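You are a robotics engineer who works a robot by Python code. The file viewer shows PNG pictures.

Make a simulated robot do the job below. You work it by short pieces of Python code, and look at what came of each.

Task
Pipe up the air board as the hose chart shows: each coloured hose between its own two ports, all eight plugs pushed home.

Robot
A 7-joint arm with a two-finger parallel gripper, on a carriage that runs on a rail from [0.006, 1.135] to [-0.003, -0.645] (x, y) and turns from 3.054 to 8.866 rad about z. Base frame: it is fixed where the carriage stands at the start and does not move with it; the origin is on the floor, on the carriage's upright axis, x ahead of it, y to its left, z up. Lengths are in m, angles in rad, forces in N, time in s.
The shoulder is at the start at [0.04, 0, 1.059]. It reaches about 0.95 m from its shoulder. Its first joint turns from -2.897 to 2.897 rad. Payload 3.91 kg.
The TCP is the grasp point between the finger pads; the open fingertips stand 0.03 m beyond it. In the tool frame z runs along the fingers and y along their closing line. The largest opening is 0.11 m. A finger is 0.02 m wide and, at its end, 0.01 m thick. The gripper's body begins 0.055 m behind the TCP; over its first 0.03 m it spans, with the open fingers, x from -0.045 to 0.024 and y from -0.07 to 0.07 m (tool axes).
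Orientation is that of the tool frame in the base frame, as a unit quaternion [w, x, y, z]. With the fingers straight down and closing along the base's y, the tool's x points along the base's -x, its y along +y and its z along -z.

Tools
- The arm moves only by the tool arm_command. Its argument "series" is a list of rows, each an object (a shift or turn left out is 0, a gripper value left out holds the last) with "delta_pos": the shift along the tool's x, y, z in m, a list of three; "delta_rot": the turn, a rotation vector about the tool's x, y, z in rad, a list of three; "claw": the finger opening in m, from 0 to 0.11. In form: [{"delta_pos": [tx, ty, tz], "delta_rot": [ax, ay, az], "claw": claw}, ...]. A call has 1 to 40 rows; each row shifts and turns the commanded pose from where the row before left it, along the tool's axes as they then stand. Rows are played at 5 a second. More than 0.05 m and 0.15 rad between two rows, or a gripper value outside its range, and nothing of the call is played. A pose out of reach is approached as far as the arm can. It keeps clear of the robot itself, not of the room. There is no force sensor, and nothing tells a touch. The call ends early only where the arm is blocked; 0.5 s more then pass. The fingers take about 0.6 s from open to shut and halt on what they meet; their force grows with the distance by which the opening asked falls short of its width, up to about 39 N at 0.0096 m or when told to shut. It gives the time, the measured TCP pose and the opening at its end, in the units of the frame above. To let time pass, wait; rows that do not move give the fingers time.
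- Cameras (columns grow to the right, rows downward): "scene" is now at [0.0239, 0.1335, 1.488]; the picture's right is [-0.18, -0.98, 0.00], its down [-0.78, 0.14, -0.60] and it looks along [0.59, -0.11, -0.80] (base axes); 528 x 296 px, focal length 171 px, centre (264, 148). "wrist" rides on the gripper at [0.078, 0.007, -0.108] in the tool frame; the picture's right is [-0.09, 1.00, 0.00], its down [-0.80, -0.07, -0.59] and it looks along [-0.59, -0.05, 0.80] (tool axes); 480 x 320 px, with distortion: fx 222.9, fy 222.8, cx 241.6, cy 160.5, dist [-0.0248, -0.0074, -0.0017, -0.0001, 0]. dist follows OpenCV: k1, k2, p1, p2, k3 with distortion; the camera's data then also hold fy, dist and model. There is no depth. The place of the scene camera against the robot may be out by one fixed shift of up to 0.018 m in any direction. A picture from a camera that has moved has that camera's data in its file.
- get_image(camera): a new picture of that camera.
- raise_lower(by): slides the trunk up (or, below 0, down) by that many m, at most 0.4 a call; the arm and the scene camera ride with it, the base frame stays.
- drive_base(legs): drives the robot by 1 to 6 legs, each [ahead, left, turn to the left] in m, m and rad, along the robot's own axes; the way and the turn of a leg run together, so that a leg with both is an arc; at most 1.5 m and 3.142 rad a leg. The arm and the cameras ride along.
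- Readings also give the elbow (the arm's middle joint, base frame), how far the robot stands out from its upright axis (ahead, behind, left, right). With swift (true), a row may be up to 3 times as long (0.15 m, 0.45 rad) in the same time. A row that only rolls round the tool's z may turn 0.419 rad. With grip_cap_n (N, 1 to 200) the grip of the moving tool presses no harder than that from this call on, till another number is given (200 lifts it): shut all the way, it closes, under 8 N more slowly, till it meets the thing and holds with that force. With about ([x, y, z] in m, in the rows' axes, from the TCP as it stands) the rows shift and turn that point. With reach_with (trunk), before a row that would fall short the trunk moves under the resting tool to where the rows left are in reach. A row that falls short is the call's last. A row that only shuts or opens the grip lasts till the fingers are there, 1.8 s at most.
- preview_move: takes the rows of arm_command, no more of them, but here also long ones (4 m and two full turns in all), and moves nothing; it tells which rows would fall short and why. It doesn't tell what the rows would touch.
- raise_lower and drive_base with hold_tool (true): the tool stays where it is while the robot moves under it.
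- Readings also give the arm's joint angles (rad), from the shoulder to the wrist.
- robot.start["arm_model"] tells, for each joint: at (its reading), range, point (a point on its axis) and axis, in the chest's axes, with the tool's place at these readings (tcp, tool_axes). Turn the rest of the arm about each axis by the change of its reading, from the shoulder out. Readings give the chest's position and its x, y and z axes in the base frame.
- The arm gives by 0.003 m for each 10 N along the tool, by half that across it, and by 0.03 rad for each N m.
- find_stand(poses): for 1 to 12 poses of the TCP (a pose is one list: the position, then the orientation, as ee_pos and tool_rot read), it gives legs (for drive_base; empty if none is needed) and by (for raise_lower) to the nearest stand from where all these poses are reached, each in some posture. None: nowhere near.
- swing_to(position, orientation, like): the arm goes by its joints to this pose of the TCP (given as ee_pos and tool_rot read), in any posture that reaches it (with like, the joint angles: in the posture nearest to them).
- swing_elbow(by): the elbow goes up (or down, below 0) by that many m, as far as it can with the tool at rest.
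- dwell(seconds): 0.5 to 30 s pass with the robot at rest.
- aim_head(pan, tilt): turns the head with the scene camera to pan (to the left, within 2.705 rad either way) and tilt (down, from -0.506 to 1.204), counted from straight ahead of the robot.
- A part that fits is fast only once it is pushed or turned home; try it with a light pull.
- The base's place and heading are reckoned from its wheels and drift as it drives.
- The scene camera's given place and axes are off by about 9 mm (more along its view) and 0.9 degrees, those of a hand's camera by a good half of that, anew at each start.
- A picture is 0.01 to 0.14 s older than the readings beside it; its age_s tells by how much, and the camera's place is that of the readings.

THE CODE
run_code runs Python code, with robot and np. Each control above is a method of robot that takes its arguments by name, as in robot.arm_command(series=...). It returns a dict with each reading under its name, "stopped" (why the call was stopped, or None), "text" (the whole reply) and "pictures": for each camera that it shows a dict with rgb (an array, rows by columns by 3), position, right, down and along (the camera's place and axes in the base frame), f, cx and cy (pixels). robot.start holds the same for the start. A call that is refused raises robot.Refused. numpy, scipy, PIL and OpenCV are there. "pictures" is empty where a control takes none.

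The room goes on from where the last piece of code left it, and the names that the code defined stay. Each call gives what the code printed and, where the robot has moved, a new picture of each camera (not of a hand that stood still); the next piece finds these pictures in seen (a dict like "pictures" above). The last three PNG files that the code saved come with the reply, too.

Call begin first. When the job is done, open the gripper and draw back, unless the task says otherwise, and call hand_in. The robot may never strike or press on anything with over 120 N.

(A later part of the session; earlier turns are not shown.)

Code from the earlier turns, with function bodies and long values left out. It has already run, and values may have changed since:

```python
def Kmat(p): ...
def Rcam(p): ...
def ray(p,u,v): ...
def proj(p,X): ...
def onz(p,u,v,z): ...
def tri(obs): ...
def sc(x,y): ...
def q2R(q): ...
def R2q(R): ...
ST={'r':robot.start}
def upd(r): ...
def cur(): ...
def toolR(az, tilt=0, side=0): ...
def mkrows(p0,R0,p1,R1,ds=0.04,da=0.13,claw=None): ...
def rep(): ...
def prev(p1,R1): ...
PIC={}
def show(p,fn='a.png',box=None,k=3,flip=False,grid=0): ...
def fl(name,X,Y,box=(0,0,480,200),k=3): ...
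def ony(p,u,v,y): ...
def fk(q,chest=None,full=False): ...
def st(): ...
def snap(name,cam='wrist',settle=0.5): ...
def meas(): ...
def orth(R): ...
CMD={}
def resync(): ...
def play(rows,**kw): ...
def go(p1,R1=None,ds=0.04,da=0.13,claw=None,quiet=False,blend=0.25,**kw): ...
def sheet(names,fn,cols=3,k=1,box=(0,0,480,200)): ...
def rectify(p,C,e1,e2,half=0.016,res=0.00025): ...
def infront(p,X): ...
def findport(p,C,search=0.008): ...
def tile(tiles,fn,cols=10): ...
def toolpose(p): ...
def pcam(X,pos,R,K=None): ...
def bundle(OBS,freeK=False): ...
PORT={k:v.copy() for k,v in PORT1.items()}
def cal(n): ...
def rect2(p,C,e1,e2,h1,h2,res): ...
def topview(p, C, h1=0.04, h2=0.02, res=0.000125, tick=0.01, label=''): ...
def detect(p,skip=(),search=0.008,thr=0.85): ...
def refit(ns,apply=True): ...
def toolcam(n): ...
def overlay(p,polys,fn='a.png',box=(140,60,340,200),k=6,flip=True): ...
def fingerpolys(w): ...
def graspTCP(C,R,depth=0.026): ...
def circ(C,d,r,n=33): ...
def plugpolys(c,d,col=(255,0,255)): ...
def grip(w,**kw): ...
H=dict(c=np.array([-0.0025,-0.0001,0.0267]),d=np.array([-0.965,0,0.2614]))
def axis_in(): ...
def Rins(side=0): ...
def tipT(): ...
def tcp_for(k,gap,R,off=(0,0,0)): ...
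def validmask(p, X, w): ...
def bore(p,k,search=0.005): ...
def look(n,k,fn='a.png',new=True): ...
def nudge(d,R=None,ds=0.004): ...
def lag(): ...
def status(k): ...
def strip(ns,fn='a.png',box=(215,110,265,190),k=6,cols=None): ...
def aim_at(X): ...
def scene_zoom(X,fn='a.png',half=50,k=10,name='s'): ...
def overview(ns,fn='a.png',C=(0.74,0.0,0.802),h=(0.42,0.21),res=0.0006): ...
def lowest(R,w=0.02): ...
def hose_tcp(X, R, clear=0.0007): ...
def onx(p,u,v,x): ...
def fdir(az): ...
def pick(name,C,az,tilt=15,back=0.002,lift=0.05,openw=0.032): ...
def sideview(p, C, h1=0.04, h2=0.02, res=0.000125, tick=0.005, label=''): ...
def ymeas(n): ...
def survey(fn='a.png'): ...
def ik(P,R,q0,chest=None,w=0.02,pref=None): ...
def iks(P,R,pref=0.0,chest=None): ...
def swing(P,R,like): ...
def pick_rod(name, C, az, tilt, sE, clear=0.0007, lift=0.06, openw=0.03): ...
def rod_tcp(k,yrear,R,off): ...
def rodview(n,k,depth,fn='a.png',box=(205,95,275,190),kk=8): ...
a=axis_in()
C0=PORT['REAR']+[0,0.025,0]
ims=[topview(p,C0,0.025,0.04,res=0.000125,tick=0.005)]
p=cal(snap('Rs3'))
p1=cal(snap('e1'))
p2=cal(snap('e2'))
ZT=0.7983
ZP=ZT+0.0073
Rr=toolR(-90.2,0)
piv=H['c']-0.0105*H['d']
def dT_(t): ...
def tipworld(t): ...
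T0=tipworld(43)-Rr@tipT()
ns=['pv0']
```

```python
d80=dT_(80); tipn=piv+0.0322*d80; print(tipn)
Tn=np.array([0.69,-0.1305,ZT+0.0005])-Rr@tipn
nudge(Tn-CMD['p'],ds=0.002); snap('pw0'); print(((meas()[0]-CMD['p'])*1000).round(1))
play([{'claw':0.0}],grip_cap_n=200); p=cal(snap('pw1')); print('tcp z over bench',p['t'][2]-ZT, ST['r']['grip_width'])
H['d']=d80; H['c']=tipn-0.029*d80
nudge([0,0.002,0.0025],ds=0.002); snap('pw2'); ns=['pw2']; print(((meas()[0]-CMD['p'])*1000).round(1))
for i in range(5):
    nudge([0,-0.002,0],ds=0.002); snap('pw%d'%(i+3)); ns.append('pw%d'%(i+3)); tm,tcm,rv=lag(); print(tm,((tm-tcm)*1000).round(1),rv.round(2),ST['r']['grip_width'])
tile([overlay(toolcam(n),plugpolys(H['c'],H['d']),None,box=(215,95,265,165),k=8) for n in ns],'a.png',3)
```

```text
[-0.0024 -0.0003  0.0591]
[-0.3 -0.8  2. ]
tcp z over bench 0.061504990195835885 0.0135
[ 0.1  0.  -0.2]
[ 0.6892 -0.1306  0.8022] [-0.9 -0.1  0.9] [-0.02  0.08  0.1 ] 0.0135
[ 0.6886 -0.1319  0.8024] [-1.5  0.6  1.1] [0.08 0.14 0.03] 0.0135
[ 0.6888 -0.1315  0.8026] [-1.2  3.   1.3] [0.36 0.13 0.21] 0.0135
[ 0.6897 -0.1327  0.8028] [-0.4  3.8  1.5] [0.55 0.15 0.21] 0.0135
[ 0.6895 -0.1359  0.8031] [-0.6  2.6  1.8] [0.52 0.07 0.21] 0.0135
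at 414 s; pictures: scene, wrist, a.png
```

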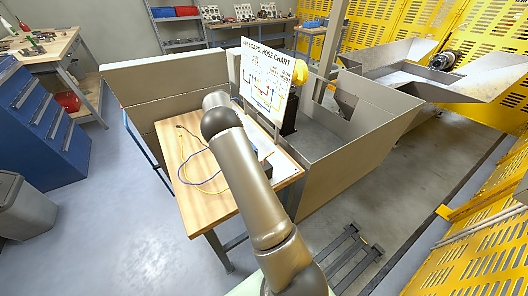

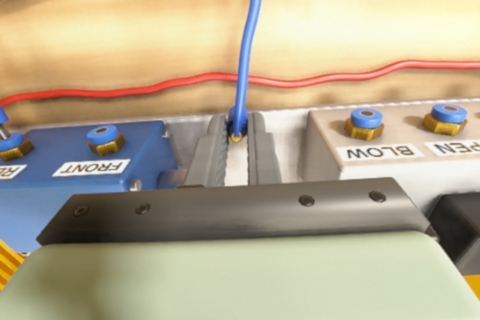

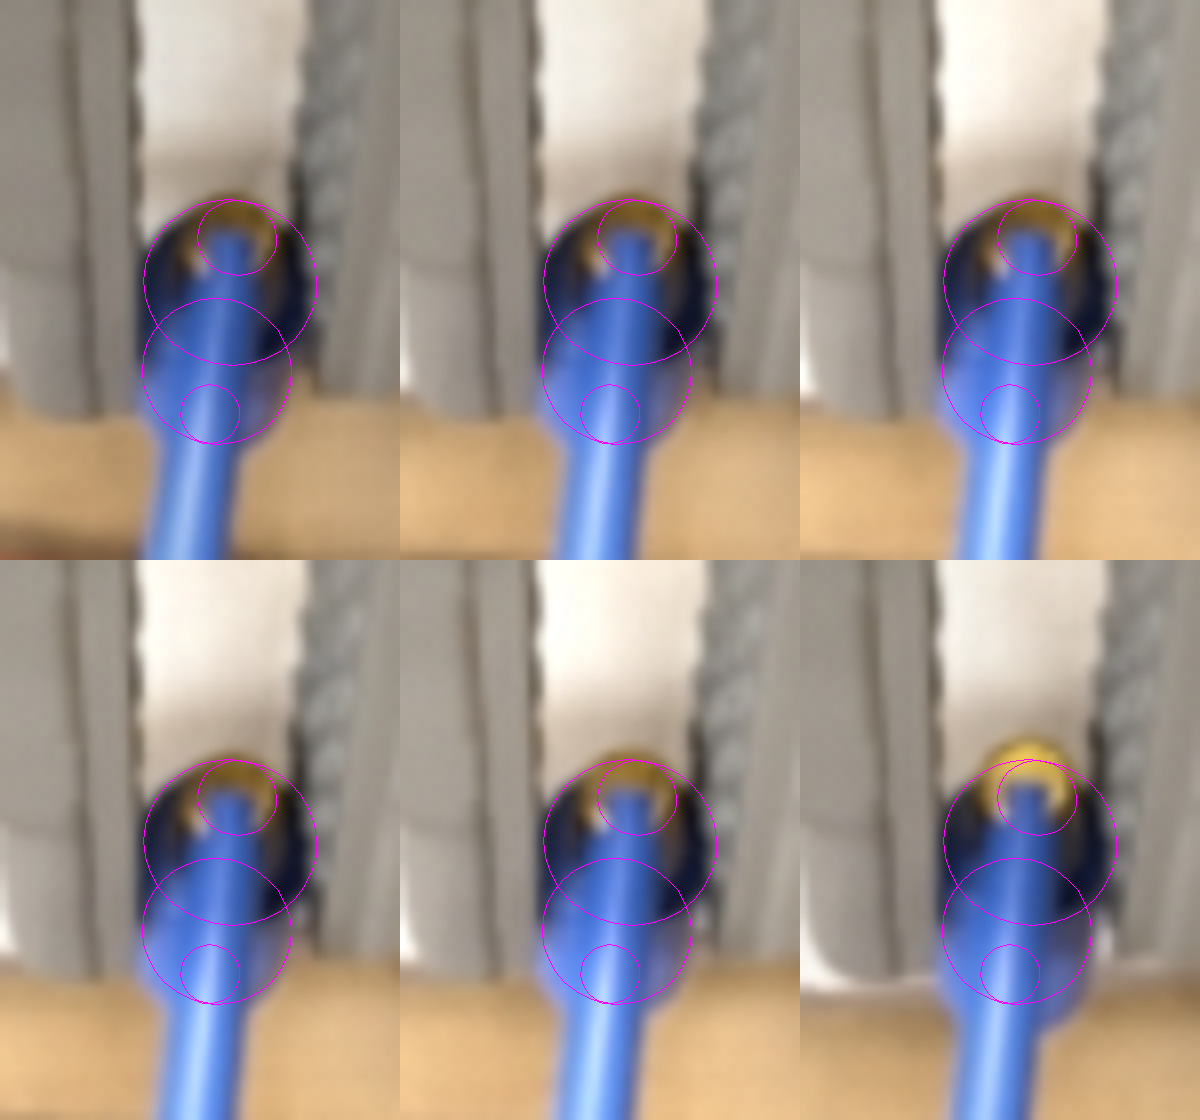

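```python
nudge([0,0.008,0.002],ds=0.003)
H['d']=dT_(87); H['c']=np.array([0.002,-0.0003,0.0605])-0.029*H['d']
go(CMD['p']+[0,0.03,0.07],ds=0.015,quiet=True)
Rr=toolR(-90.2,10)
Tq=rod_tcp('REAR',0.046,Rr,(-0.0003,0,0.0048))
go(Tq+[0,0,0.025],Rr,ds=0.02,da=0.1); go(Tq,Rr,ds=0.006)
snap('S0'); status('REAR'); rodview('S0','REAR',0.0047,box=(205,85,275,180))
```

```text
go err mm [0.  1.  2.1] deg [ 0.09 -0.09 -0.22]
go err mm [0.6 0.3 2.1] deg [ 0.07  0.06 -0.23]
tip meas [ 0.6 46.3  7. ] cmd [ 0.  46.1  5.3] lag [0.6 0.2 1.7] rot [ 0.05 -0.04 -0.14] w 0.0135
at 421 s; pictures: scene, wrist, a.png
```

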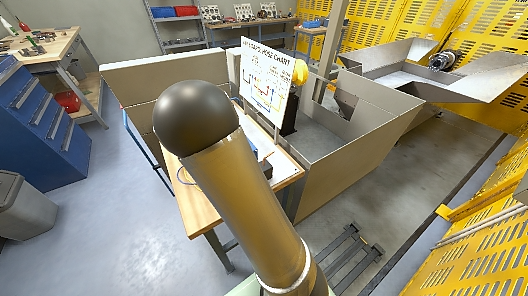

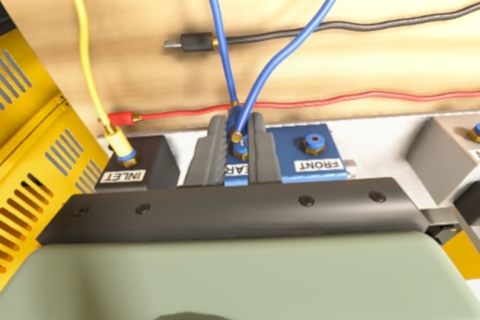

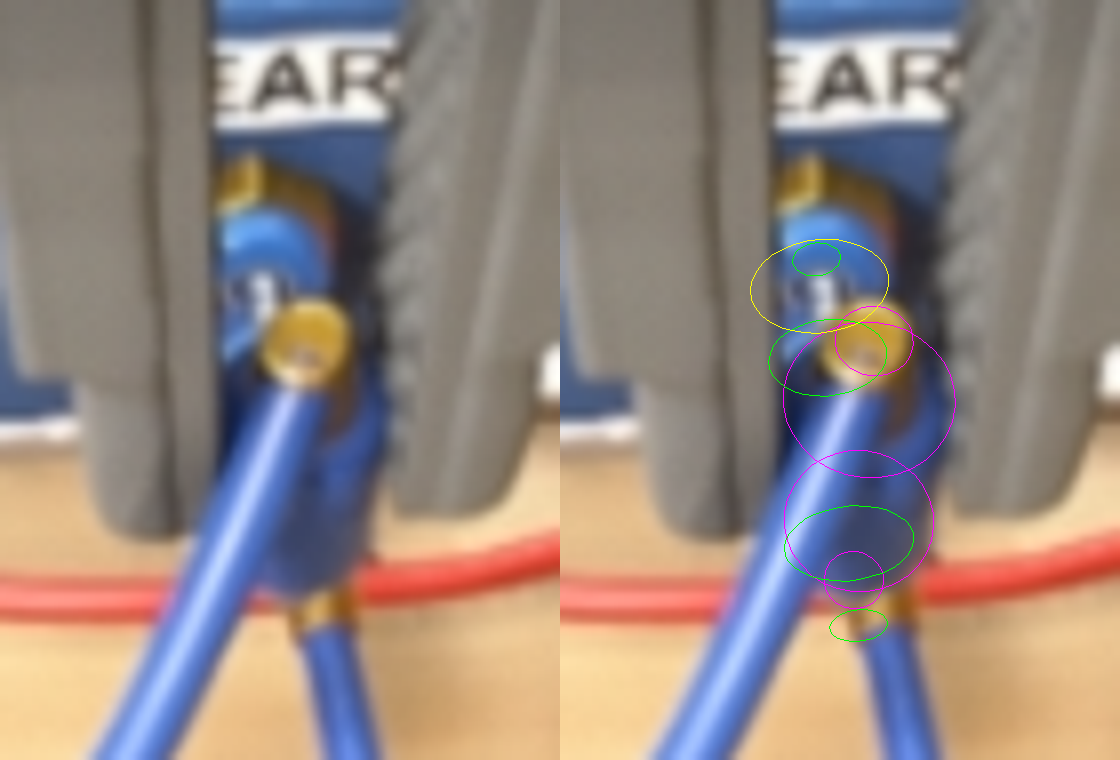

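```python
nudge([-0.002,-0.002,-0.002],ds=0.002); snap('S1'); status('REAR'); ns=['S1']
for i in range(5):
    nudge(a*0.002+np.array([0.0004 if i>1 else 0,0,0]),ds=0.002); snap('Sp%d'%i); ns.append('Sp%d'%i); status('REAR')
strip(ns,k=8,cols=3,box=(215,90,265,175))
```

```text
tip meas [-0.5 45.   3.1] cmd [-2.  44.1  3.3] lag [ 1.5  0.9 -0.2] rot [ 0.06 -0.04  0.01] w 0.0135
tip meas [-0.3 41.8  3.9] cmd [-2.  42.1  3.3] lag [ 1.7 -0.2  0.6] rot [ 0.05 -0.08 -0.01] w 0.0135
tip meas [-2.  40.6  4.7] cmd [-2.  40.1  3.3] lag [-0.   0.5  1.4] rot [ 0.1   0.05 -0.06] w 0.0135
tip meas [-1.3 39.8  3.9] cmd [-1.6 38.1  3.3] lag [0.3 1.7 0.6] rot [ 0.3  -0.12 -0.08] w 0.0135
tip meas [-1.2 36.   3.8] cmd [-1.2 36.1  3.3] lag [-0.  -0.1  0.4] rot [-0.01  0.   -0.07] w 0.0135
tip meas [ 0.1 35.   2.9] cmd [-0.8 34.1  3.3] lag [ 0.9  0.9 -0.4] rot [ 0.09 -0.08 -0.14] w 0.0135
at 428 s; pictures: scene, wrist, a.png
```

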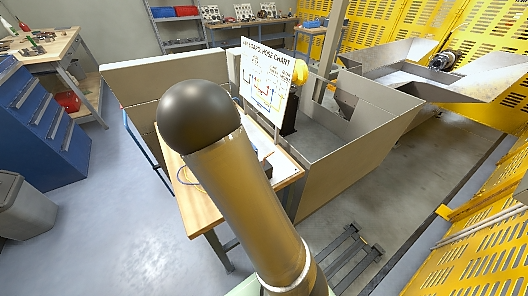

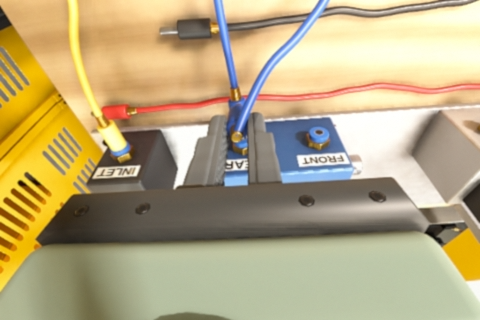

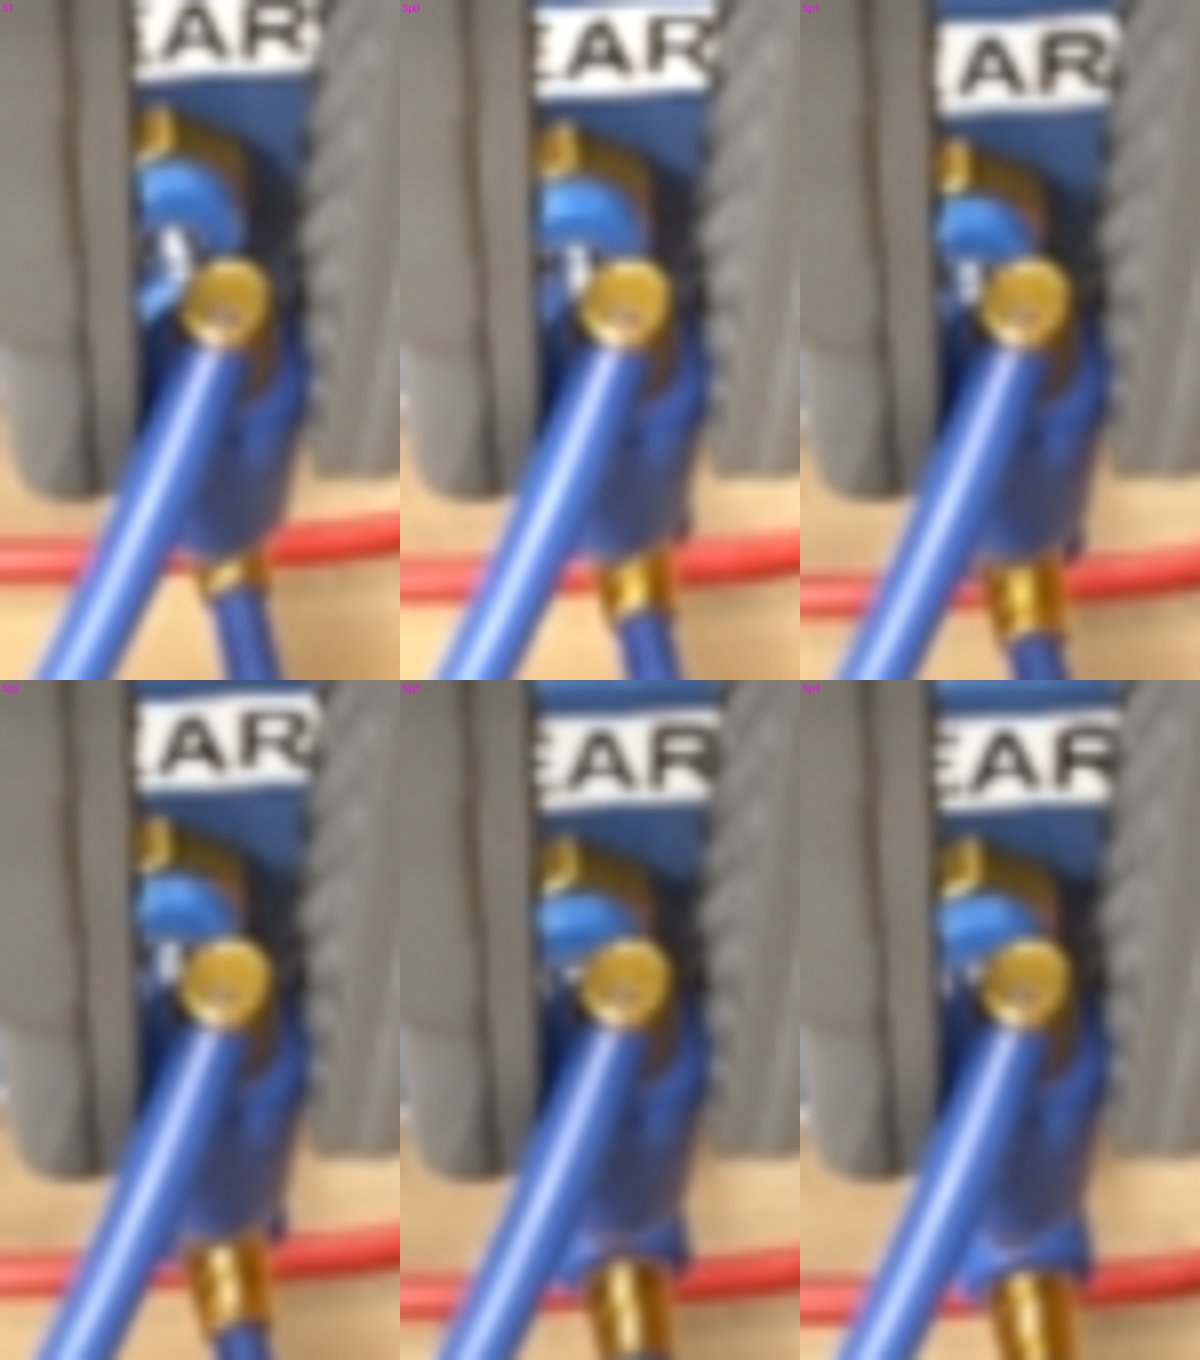

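```python
nudge([0,0,0.003],ds=0.002); nudge(-a*0.0095+np.array([-0.0015,0,0]),ds=0.003)
nudge([0,0,-0.0062],ds=0.002); snap('S2'); status('REAR'); ns=['S2']
for i in range(5):
    nudge(a*0.002,ds=0.002); snap('Sq%d'%i); ns.append('Sq%d'%i); status('REAR')
strip(ns,k=8,cols=3,box=(215,90,265,175))
```

```text
tip meas [-2.5 43.5  0.6] cmd [-2.3 43.6  0.1] lag [-0.3 -0.1  0.5] rot [ 0.04  0.01 -0.05] w 0.0135
tip meas [-2.7 41.5  0.3] cmd [-2.3 41.6  0.1] lag [-0.4 -0.1  0.2] rot [ 0.16  0.03 -0.06] w 0.0135
tip meas [-2.5 42.  -0.1] cmd [-2.3 39.6  0.1] lag [-0.2  2.5 -0.3] rot [ 0.57 -0.02 -0.02] w 0.0135
tip meas [-1.6 40.7  0.9] cmd [-2.3 37.6  0.1] lag [0.7 3.2 0.8] rot [ 0.61 -0.06 -0.05] w 0.0135
tip meas [-1.5 37.9 -0. ] cmd [-2.3 35.6  0.1] lag [ 0.8  2.4 -0.1] rot [ 0.68 -0.   -0.04] w 0.0135
tip meas [-1.6 36.3  1. ] cmd [-2.3 33.6  0.1] lag [0.7 2.7 0.8] rot [ 0.69 -0.03 -0.12] w 0.0135
at 437 s; pictures: scene, wrist, a.png
```

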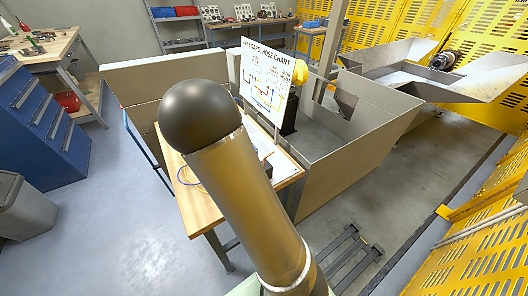

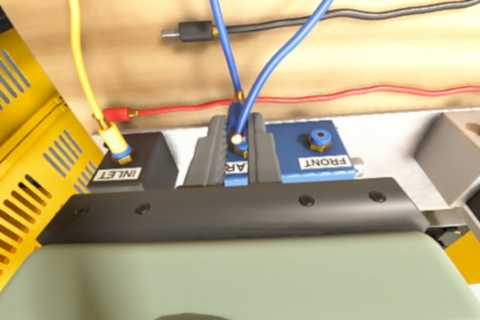

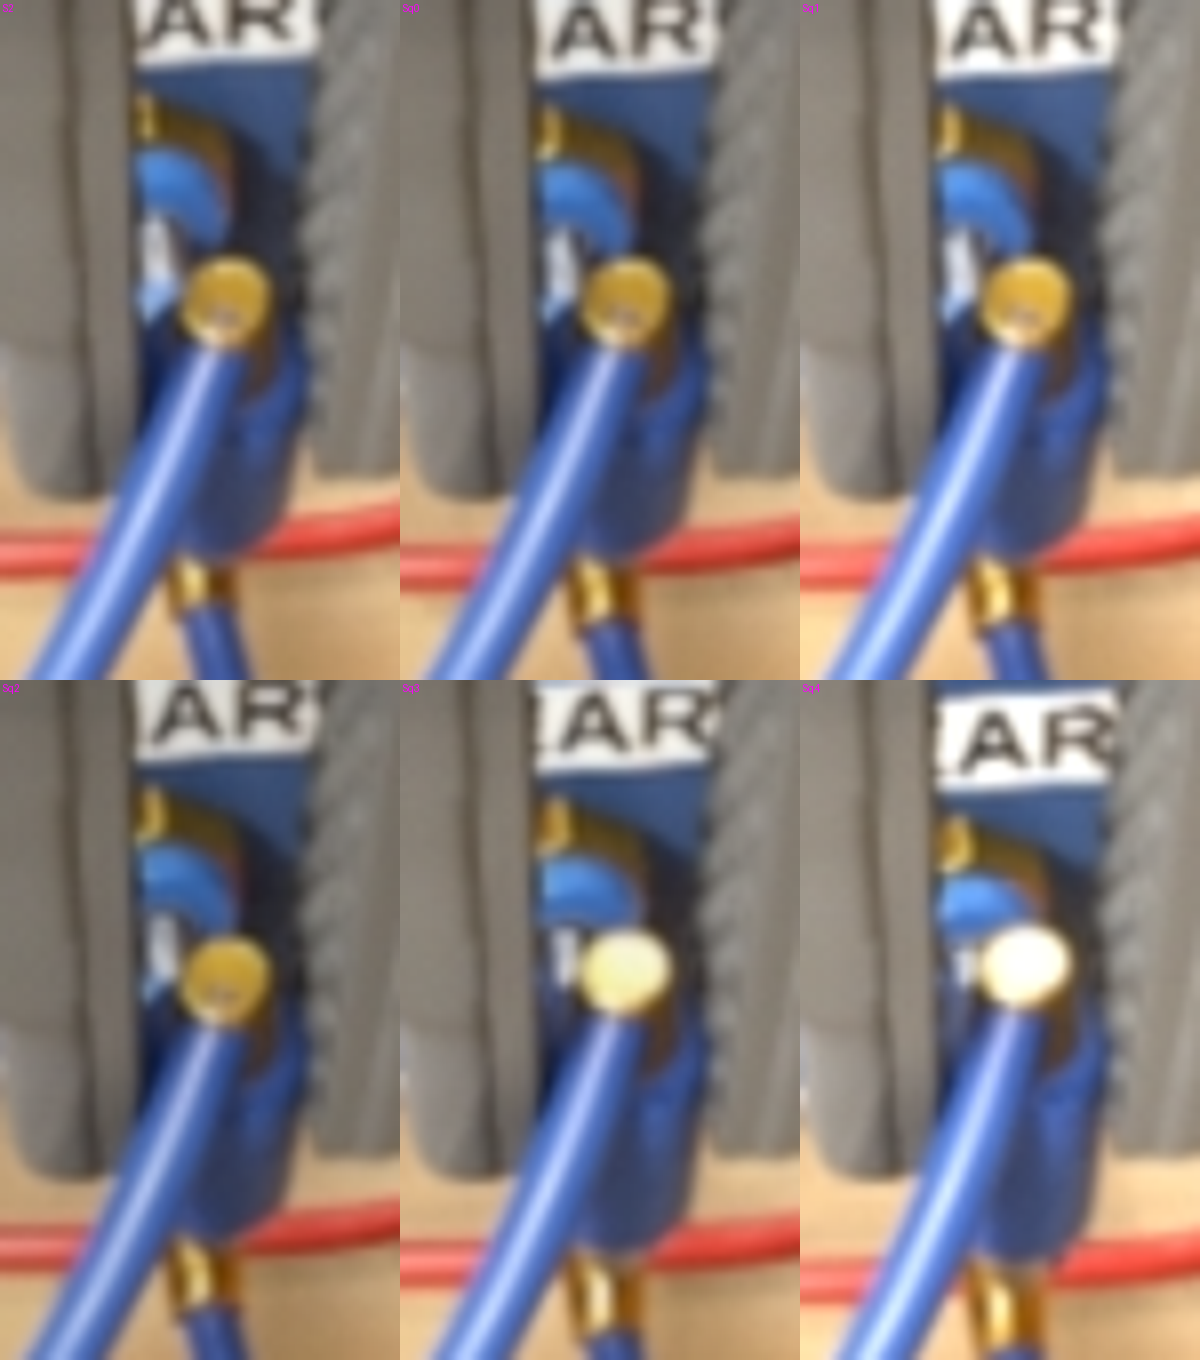

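```python
ns=[]
for i in range(6):
    nudge([0.0005 if i<4 else 0,-0.0003,0.0012],ds=0.002); snap('Sr%d'%i); ns.append('Sr%d'%i); status('REAR')
strip(ns,k=8,cols=3,box=(215,90,265,175))
```

```text
tip meas [-1.  36.5  2.1] cmd [-1.8 33.3  1.3] lag [0.8 3.2 0.7] rot [ 0.7  -0.02 -0.02] w 0.0135
tip meas [-1.8 35.3  3.2] cmd [-1.3 33.   2.5] lag [-0.5  2.4  0.6] rot [ 0.62  0.03 -0.15] w 0.0135
tip meas [-1.4 34.8  4.9] cmd [-0.8 32.7  3.7] lag [-0.6  2.1  1.2] rot [ 0.69  0.03 -0.14] w 0.0135
tip meas [-0.6 34.7  5.5] cmd [-0.3 32.4  4.9] lag [-0.3  2.4  0.6] rot [ 0.69  0.01 -0.05] w 0.0135
tip meas [-0.9 34.8  6.3] cmd [-0.3 32.1  6.1] lag [-0.5  2.7  0.2] rot [ 0.71  0.08 -0.06] w 0.0135
tip meas [-0.3 32.4  8.5] cmd [-0.3 31.8  7.3] lag [-0.   0.7  1.1] rot [ 0.47 -0.   -0.19] w 0.0135
at 443 s; pictures: scene, wrist, a.png
```

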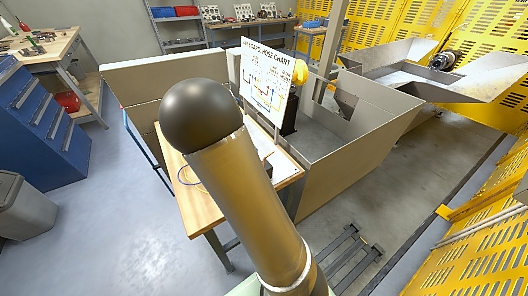

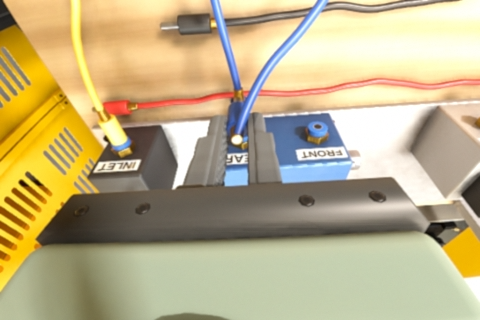

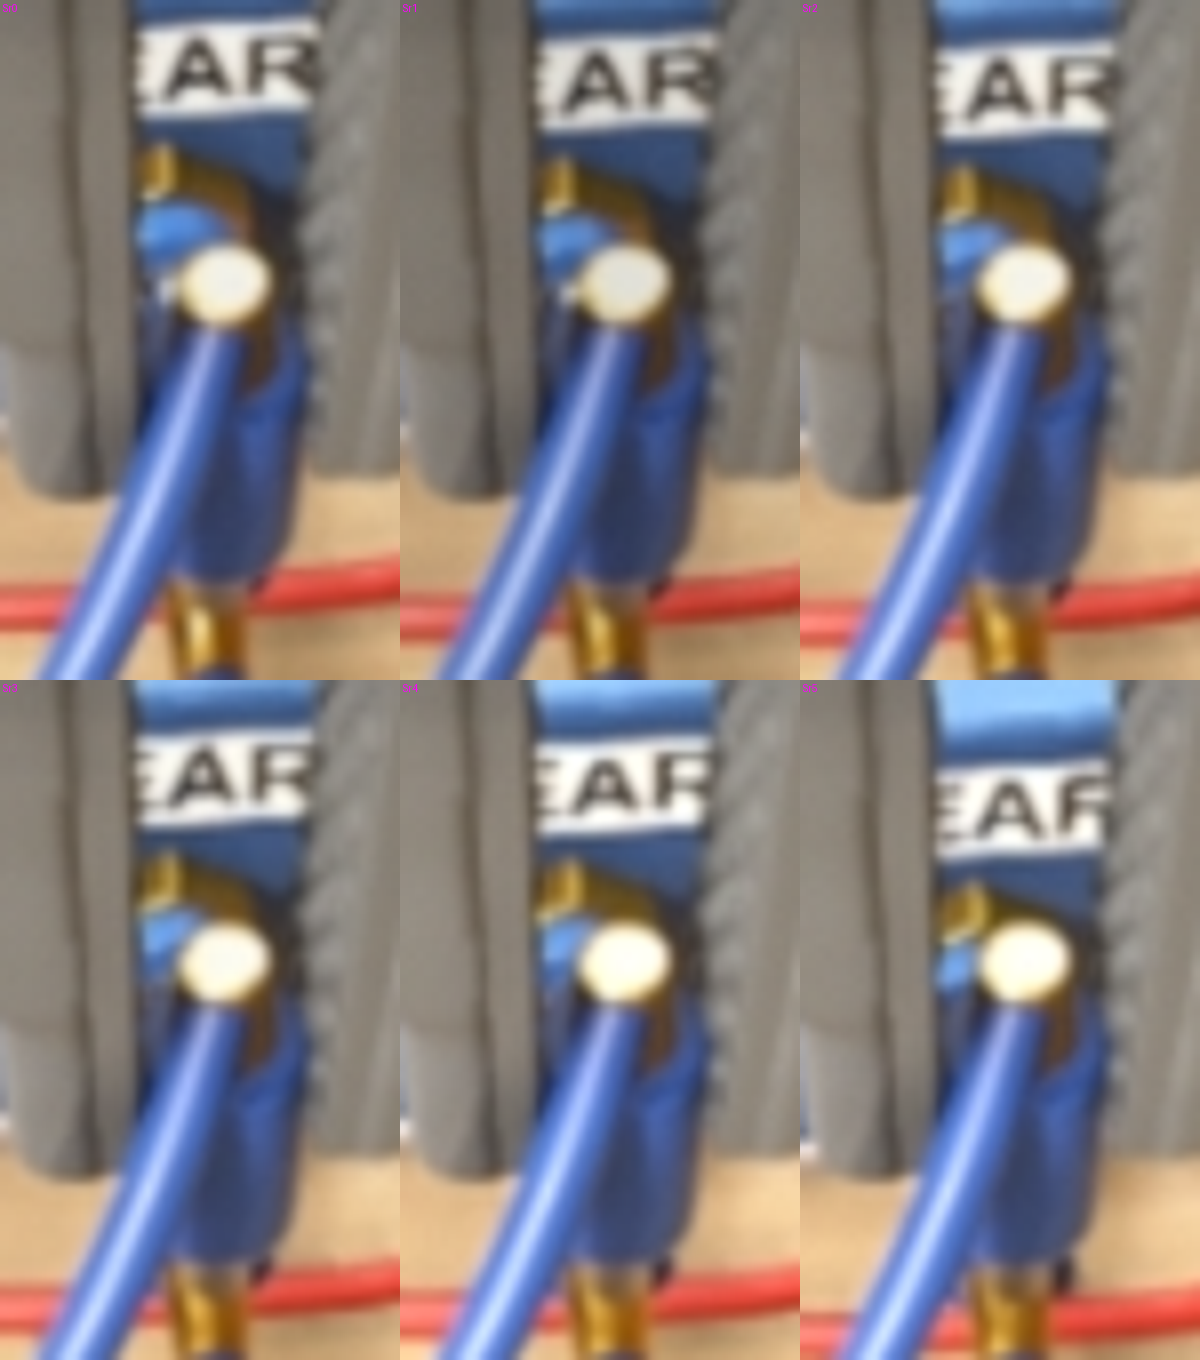

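```python
ns=[]
for i in range(6):
    nudge(a*0.0018,ds=0.002); snap('Ss%d'%i); ns.append('Ss%d'%i); status('REAR')
strip(ns,k=8,cols=3,box=(215,90,265,175))
```

```text
tip meas [-0.2 31.   7.2] cmd [-0.3 30.   7.3] lag [ 0.1  1.1 -0.1] rot [ 0.46  0.05 -0.21] w 0.0135
tip meas [-0.8 30.6  8.1] cmd [-0.3 28.2  7.3] lag [-0.5  2.4  0.8] rot [0.69 0.06 0.04] w 0.0135
tip meas [-1.5 28.1  7.4] cmd [-0.3 26.4  7.3] lag [-1.2  1.7  0.1] rot [0.7  0.05 0.03] w 0.0135
tip meas [-1.8 26.3  7.7] cmd [-0.3 24.6  7.3] lag [-1.4  1.7  0.4] rot [ 0.69 -0.02 -0.05] w 0.0135
tip meas [-1.8 23.9  8.1] cmd [-0.3 22.8  7.3] lag [-1.5  1.1  0.8] rot [ 0.71  0.08 -0.15] w 0.0135
tip meas [-0.8 23.2  7.3] cmd [-0.3 21.   7.3] lag [-0.5  2.2  0. ] rot [ 0.7  -0.   -0.08] w 0.0135
at 449 s; pictures: scene, wrist, a.png
```

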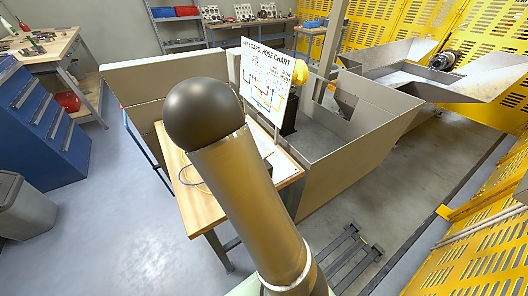

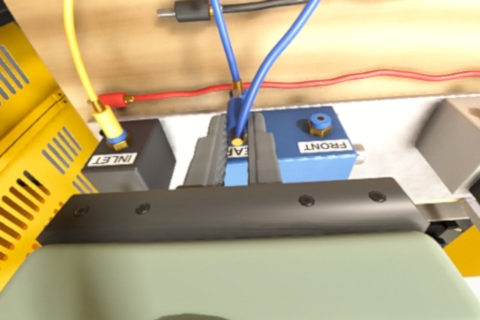

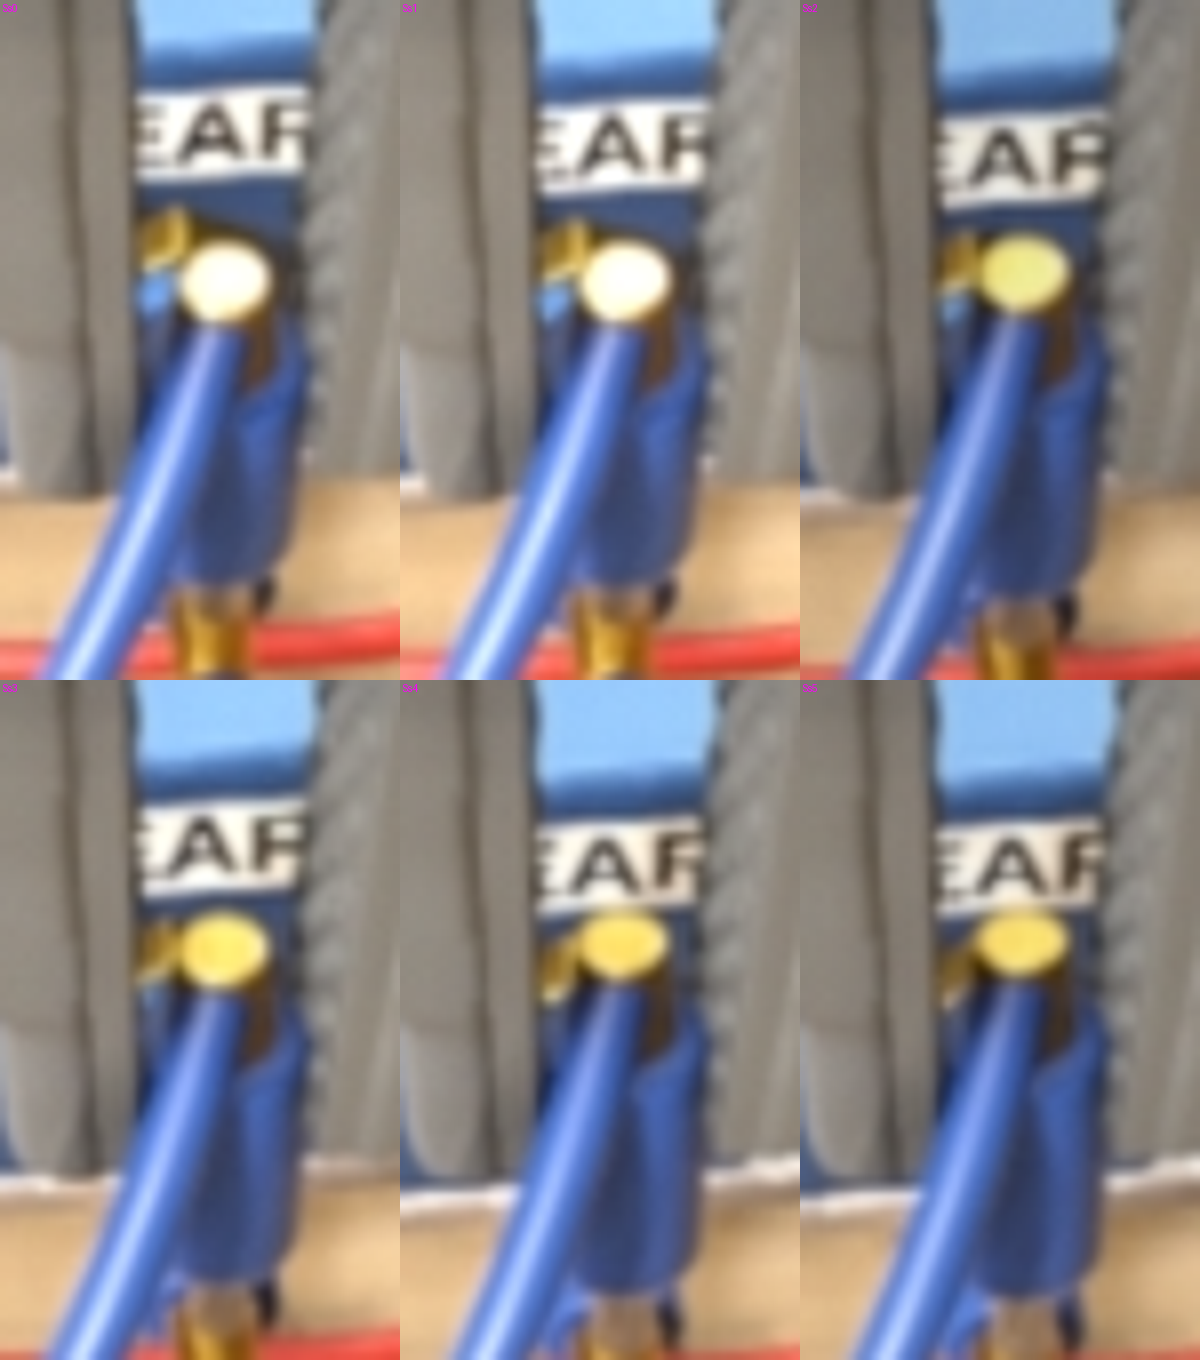

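```python
nudge([0,0.004,0],ds=0.002); snap('St0'); status('REAR')
nudge([0,0,-0.002],ds=0.002); snap('St1'); status('REAR')
nudge([0,0,-0.002],ds=0.002); snap('St2'); status('REAR')
nudge([0,0,0.02],ds=0.004)
strip(['St0','St1','St2'],'b.png',k=8,cols=3,box=(215,80,265,175))
go([0.595,-0.085,0.935],toolR(-90,-3),ds=0.015,da=0.1); p=cal(snap('St3'))
topview(p,C0,0.025,0.04,res=0.000125,tick=0.005).save('a.png')
```

```text
tip meas [-0.4 24.4  7.6] cmd [-0.3 25.   7.3] lag [-0.1 -0.5  0.3] rot [ 0.04 -0.05 -0.04] w 0.0135
tip meas [-0.7 23.9  5.4] cmd [-0.3 25.   5.3] lag [-0.4 -1.1  0.1] rot [ 0.07 -0.09 -0.08] w 0.0135
tip meas [-1.3 24.8  3.7] cmd [-0.3 25.   3.3] lag [-1.  -0.2  0.4] rot [-0.01  0.02 -0.09] w 0.0135
go err mm [-1.3 -1.  -0.9] deg [ 0.04  0.05 -0.1 ]
at 456 s; pictures: scene, wrist, b.png, a.png
```

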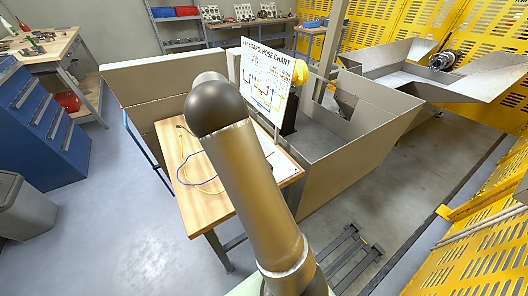

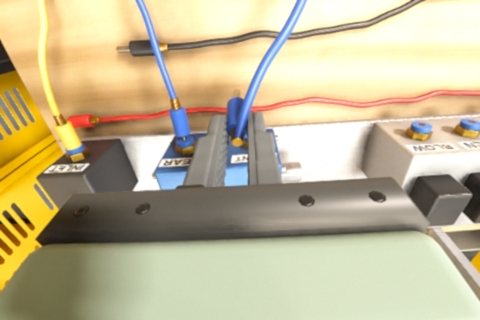

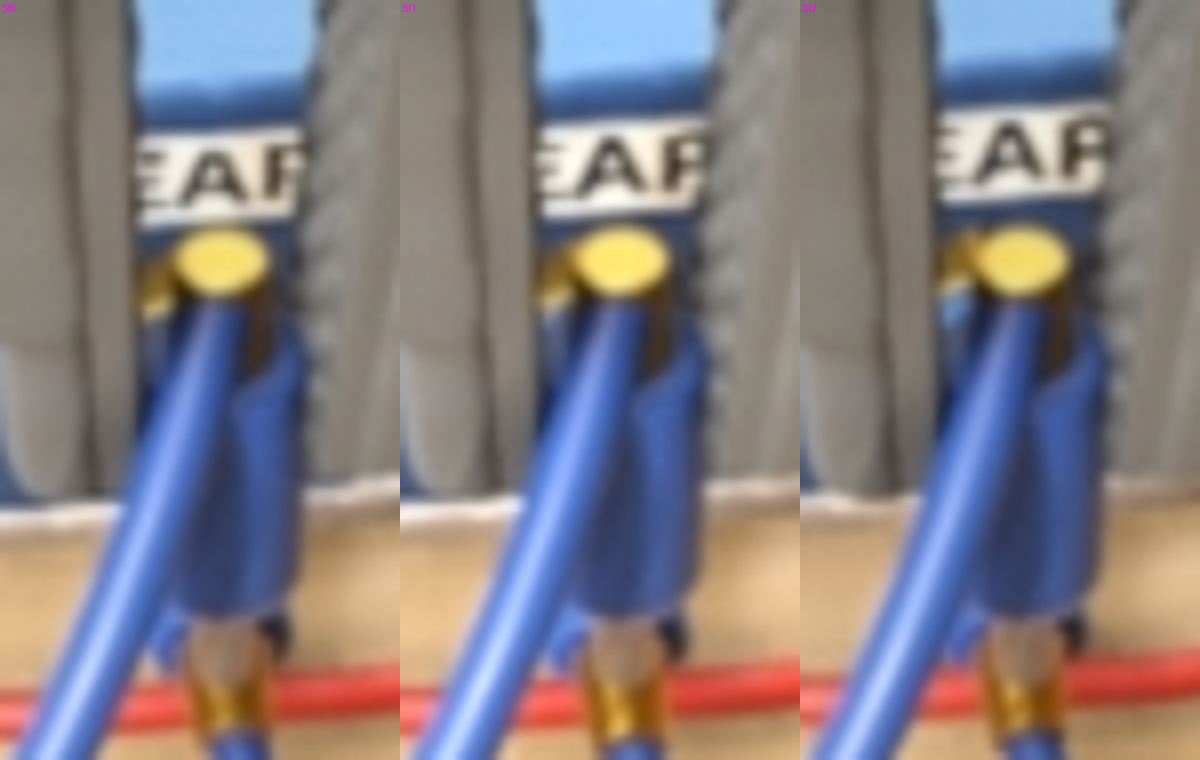

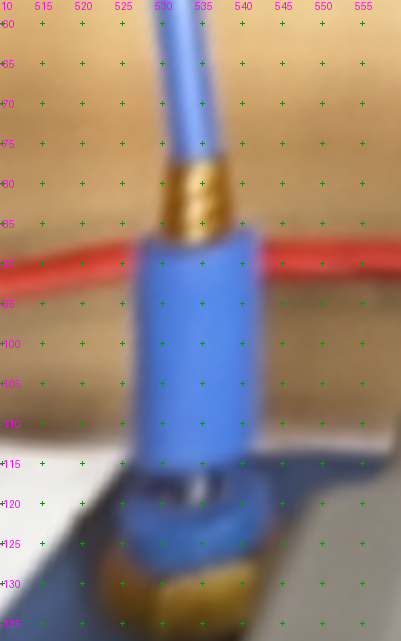

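```python
az=-75; f=fdir(az); R=toolR(az,28)
pv=np.array([0.0038,-0.0003,0.0245]); Lr=0.0375
tipW=np.array([0.735,0.0,ZT])
def tcp_lay(ang,R): # ang: rod's slope
    return tipW+np.array([0,0,0.003*np.cos(np.radians(ang))])+Lr*(-f*np.cos(np.radians(ang))+np.array([0,0,np.sin(np.radians(ang))]))-R@pv
go(tcp_lay(77,R)+[0,0,0.05],R,ds=0.02,da=0.1); go(tcp_lay(77,R),R,ds=0.008)
play([{'claw':0.0}],grip_cap_n=2)
for ang in (65,50,35,20,12):
    nudge(tcp_lay(ang,R)-CMD['p'],ds=0.004)
snap('L0'); play([{'claw':0.03}],grip_cap_n=200); snap('L1')
go(CMD['p']+[0,0,0.03],R,ds=0.01); p=cal(snap('L2')); topview(p,[0.73,0.025,ZP],0.04,0.05).save('a.png')
```

```text
go err mm [-2.  -0.7  1.5] deg [-0.16 -0.21  0.16]
go err mm [-0.4 -0.6  1.7] deg [-0.2  -0.13  0.13]
go err mm [1.3 1.3 1.3] deg [-0.21 -0.04  0.27]
at 471 s; pictures: scene, wrist, a.png
```

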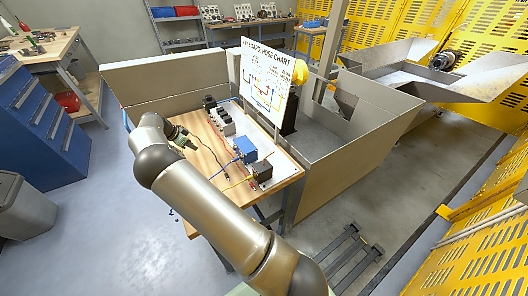

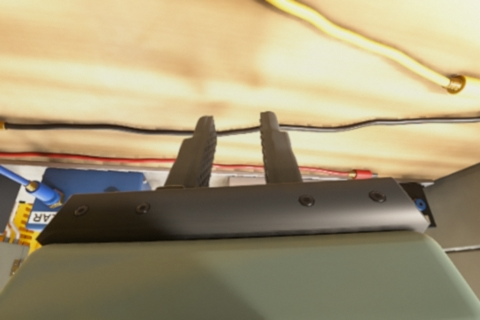

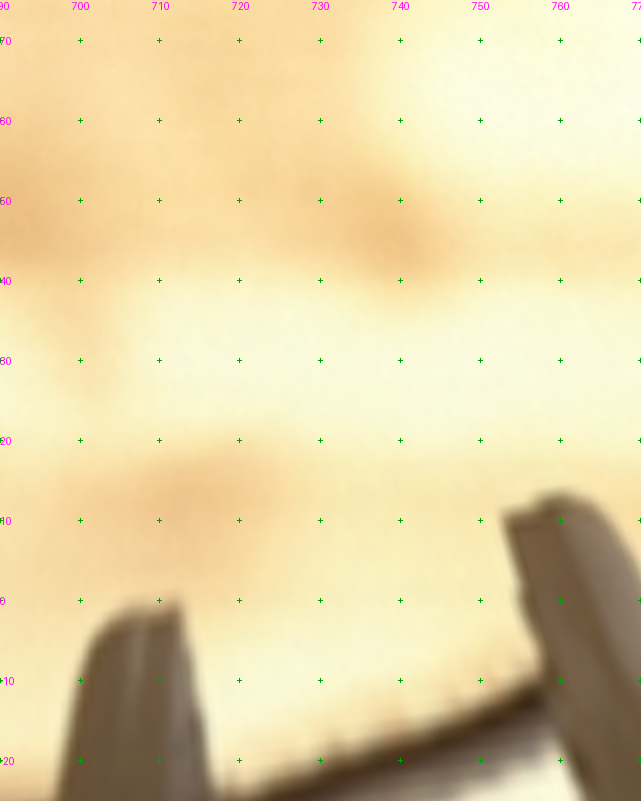

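```python
sheet(['L0','L1','L2'],'b.png',3,1,(0,0,480,200))
go([0.70,-0.02,1.05],toolR(-90,0),ds=0.03,claw=0.11)
upd(robot.swing_elbow(by=0.1)); resync(); rep()
aim_at([0.55,0.2,0.7]); p=scene_zoom([0.58,0.17,0.7],'a.png',half=60,k=8)
```

```text
go err mm [ 1.1 -1.2 -1.8] deg [ 0.03 -0.01  0.08]
t 477.3 pos [0.7019, -0.0198, 1.0465] q [0.0, 0.706, 0.708, 0.0] w 0.1102 j [-0.044, 0.826, -0.129, 0.705, 0.094, 1.616, 1.529] elb [0.3439, -0.0105, 1.2001] chest [-0.0014, -0.019, 0.9697]
at 481 s; pictures: scene, wrist, b.png, a.png
```

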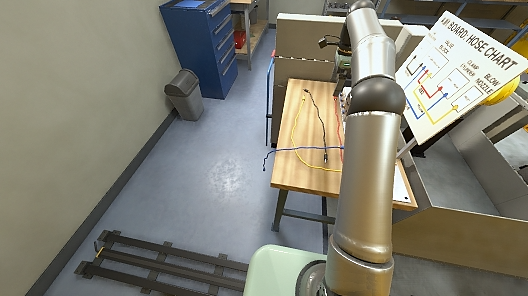

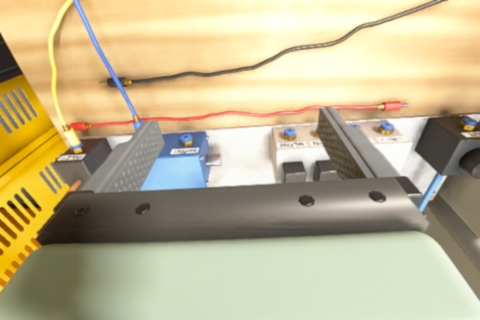

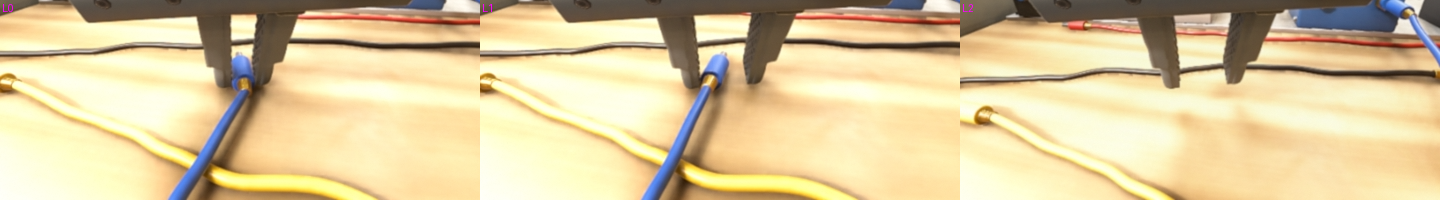

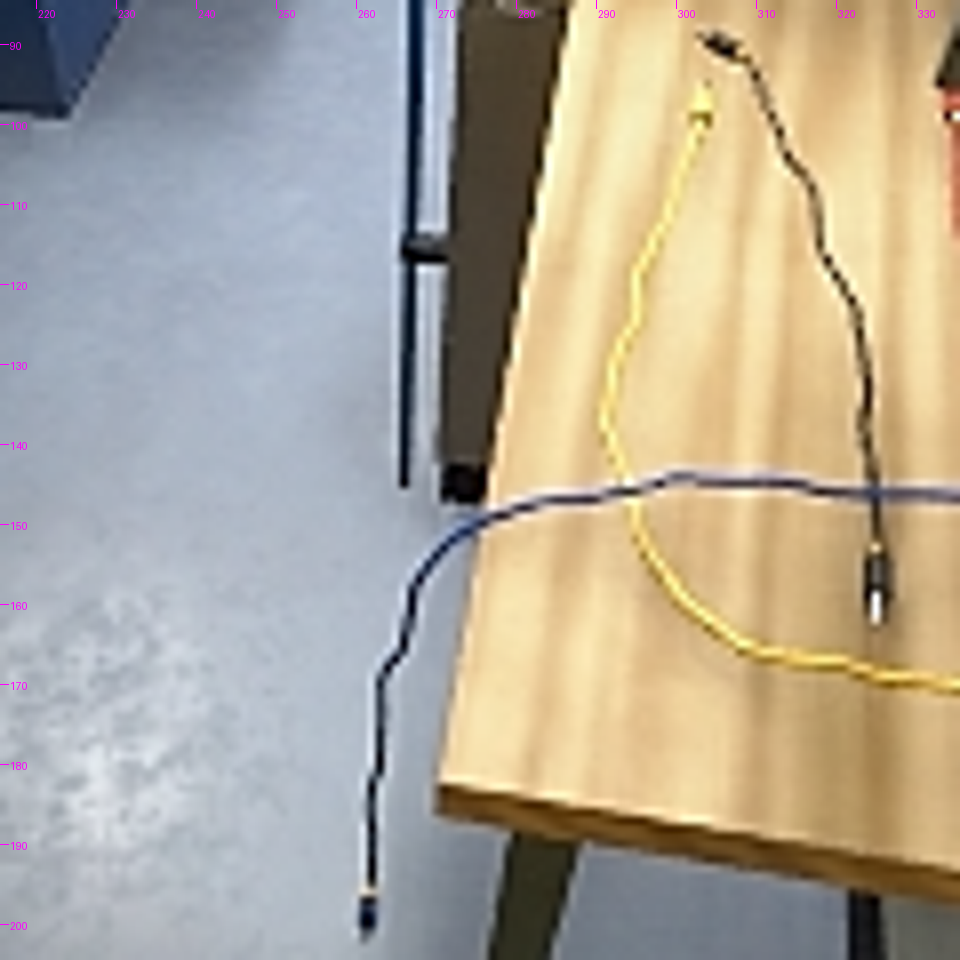

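```python
s1=dict(PIC['s'])
go([0.55,0.05,1.05],toolR(-90,0),quiet=True)
r=upd(robot.drive_base(legs=[[0,0.45,0]],hold_tool=True)); resync(); rep()
aim_at([0.55,0.25,0.6]); p=scene_zoom([0.53,0.25,0.55],'a.png',half=50,k=9)
```

```text
go err mm [ 1.6 -1.8  4.7] deg [-0.01 -0.28 -0.48]
t 495.4 pos [0.5532, 0.0409, 1.0535] q [0.0, 0.709, 0.706, 0.0] w 0.1102 j [0.511, 0.723, -0.291, 0.894, 0.192, 1.548, 0.84] elb [0.279, 0.2777, 1.2314] chest [0.0016, 0.4218, 0.969]
at 499 s; pictures: scene, wrist, a.png
```

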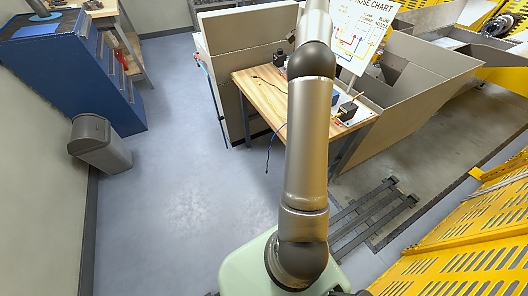

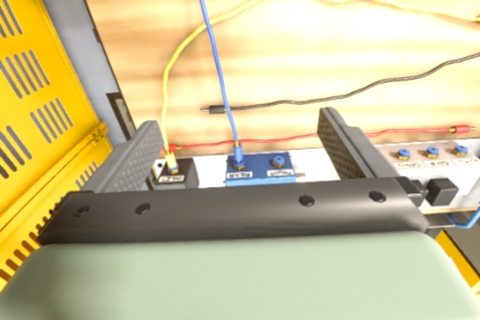

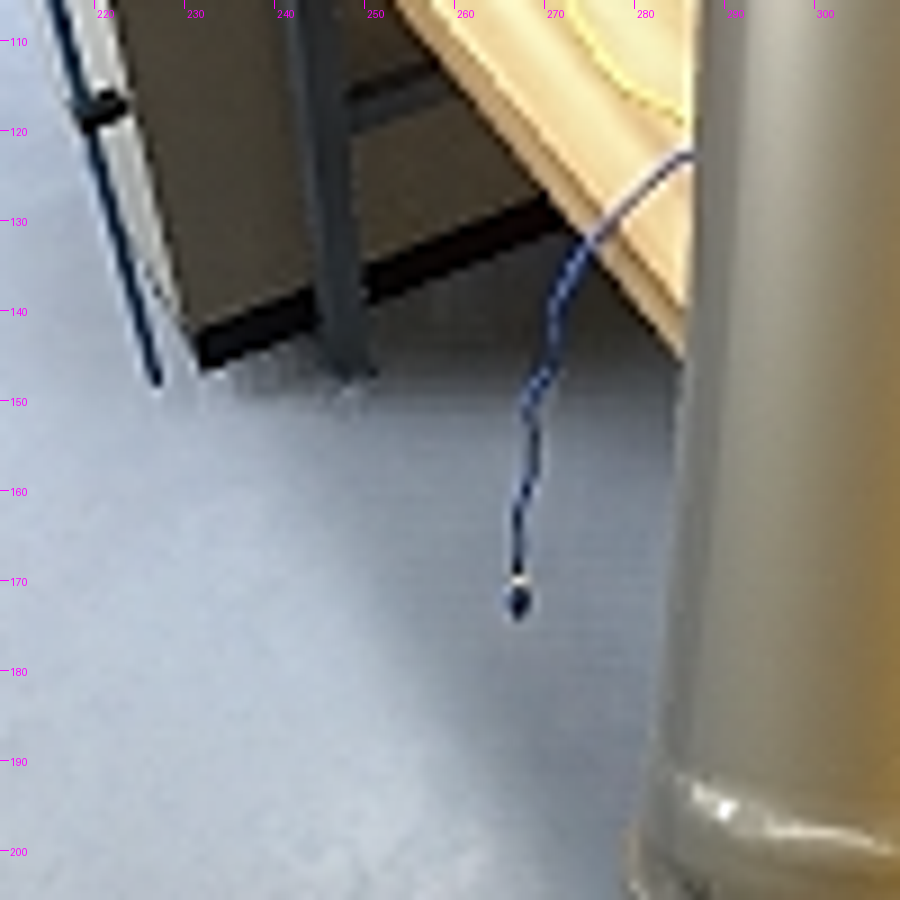

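```python
Xh,e=tri([(s1,261.3,199),(p,267.2,172.3)]); print(Xh,e)
print(ST['r']['text'])
R=toolR(150,-50)   # fingers point toward heading -30, 40 deg below level, camera on top
print(R)
for z in (0.97,0.85,0.75):
    ch=[0.0016,0.4218,z]
    for q in iks(Xh-R[:,2]*0.026,R,0.0,ch): print(z,q.round(2))
```

```text
[0.4295 0.2312 0.4371] [0.0406, 0.0406]
time_s: 498.0
ee_pos: [0.5532, 0.0409, 1.0535]
tool_rot: [0.0, 0.709, 0.706, 0.0]
grip_width: 0.1102
joint angles: [0.511, 0.723, -0.291, 0.892, 0.192, 1.548, 0.84]
elbow: [0.279, 0.2777, 1.2314]
trunk travel left (down, up): [-0.414, 0.176]
robot x, y, heading: [0.0012, 0.4207, 0.002]
stands out: [0.619, 0.209, 0.925, 1.277]
chest position: [0.0015, 0.4219, 0.969]
chest axes: [[1.0, 0.004, 0.0], [-0.004, 1.0, 0.0], [0.0, 0.0, 1.0]]
head pan, tilt: [-0.527, 0.918]
[[ 0.5567 -0.5     0.6634]
 [-0.3214 -0.866  -0.383 ]
 [ 0.766   0.     -0.6428]]
0.97 [ 0.31  1.59 -0.07  2.01  0.12 -1.31 -2.98]
0.97 [ 0.61  1.6   0.13  2.01  0.02 -1.33  2.98]
0.97 [-0.3   1.76 -0.46  2.01 -2.84  1.17  0.85]
0.97 [ 1.57  2.03  0.66  2.01  2.84  1.17 -1.28]
0.85 [ 0.3   1.27 -0.08  2.31  0.1  -1.3  -2.98]
0.85 [ 0.61  1.28  0.16  2.31  0.07 -1.32  2.98]
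0.75 [ 0.28  0.96 -0.12  2.5   0.08 -1.18 -2.98]
0.75 [ 0.63  0.97  0.19  2.5   0.12 -1.21  2.98]
at 499 s; pictures: none, as the robot has not moved
```

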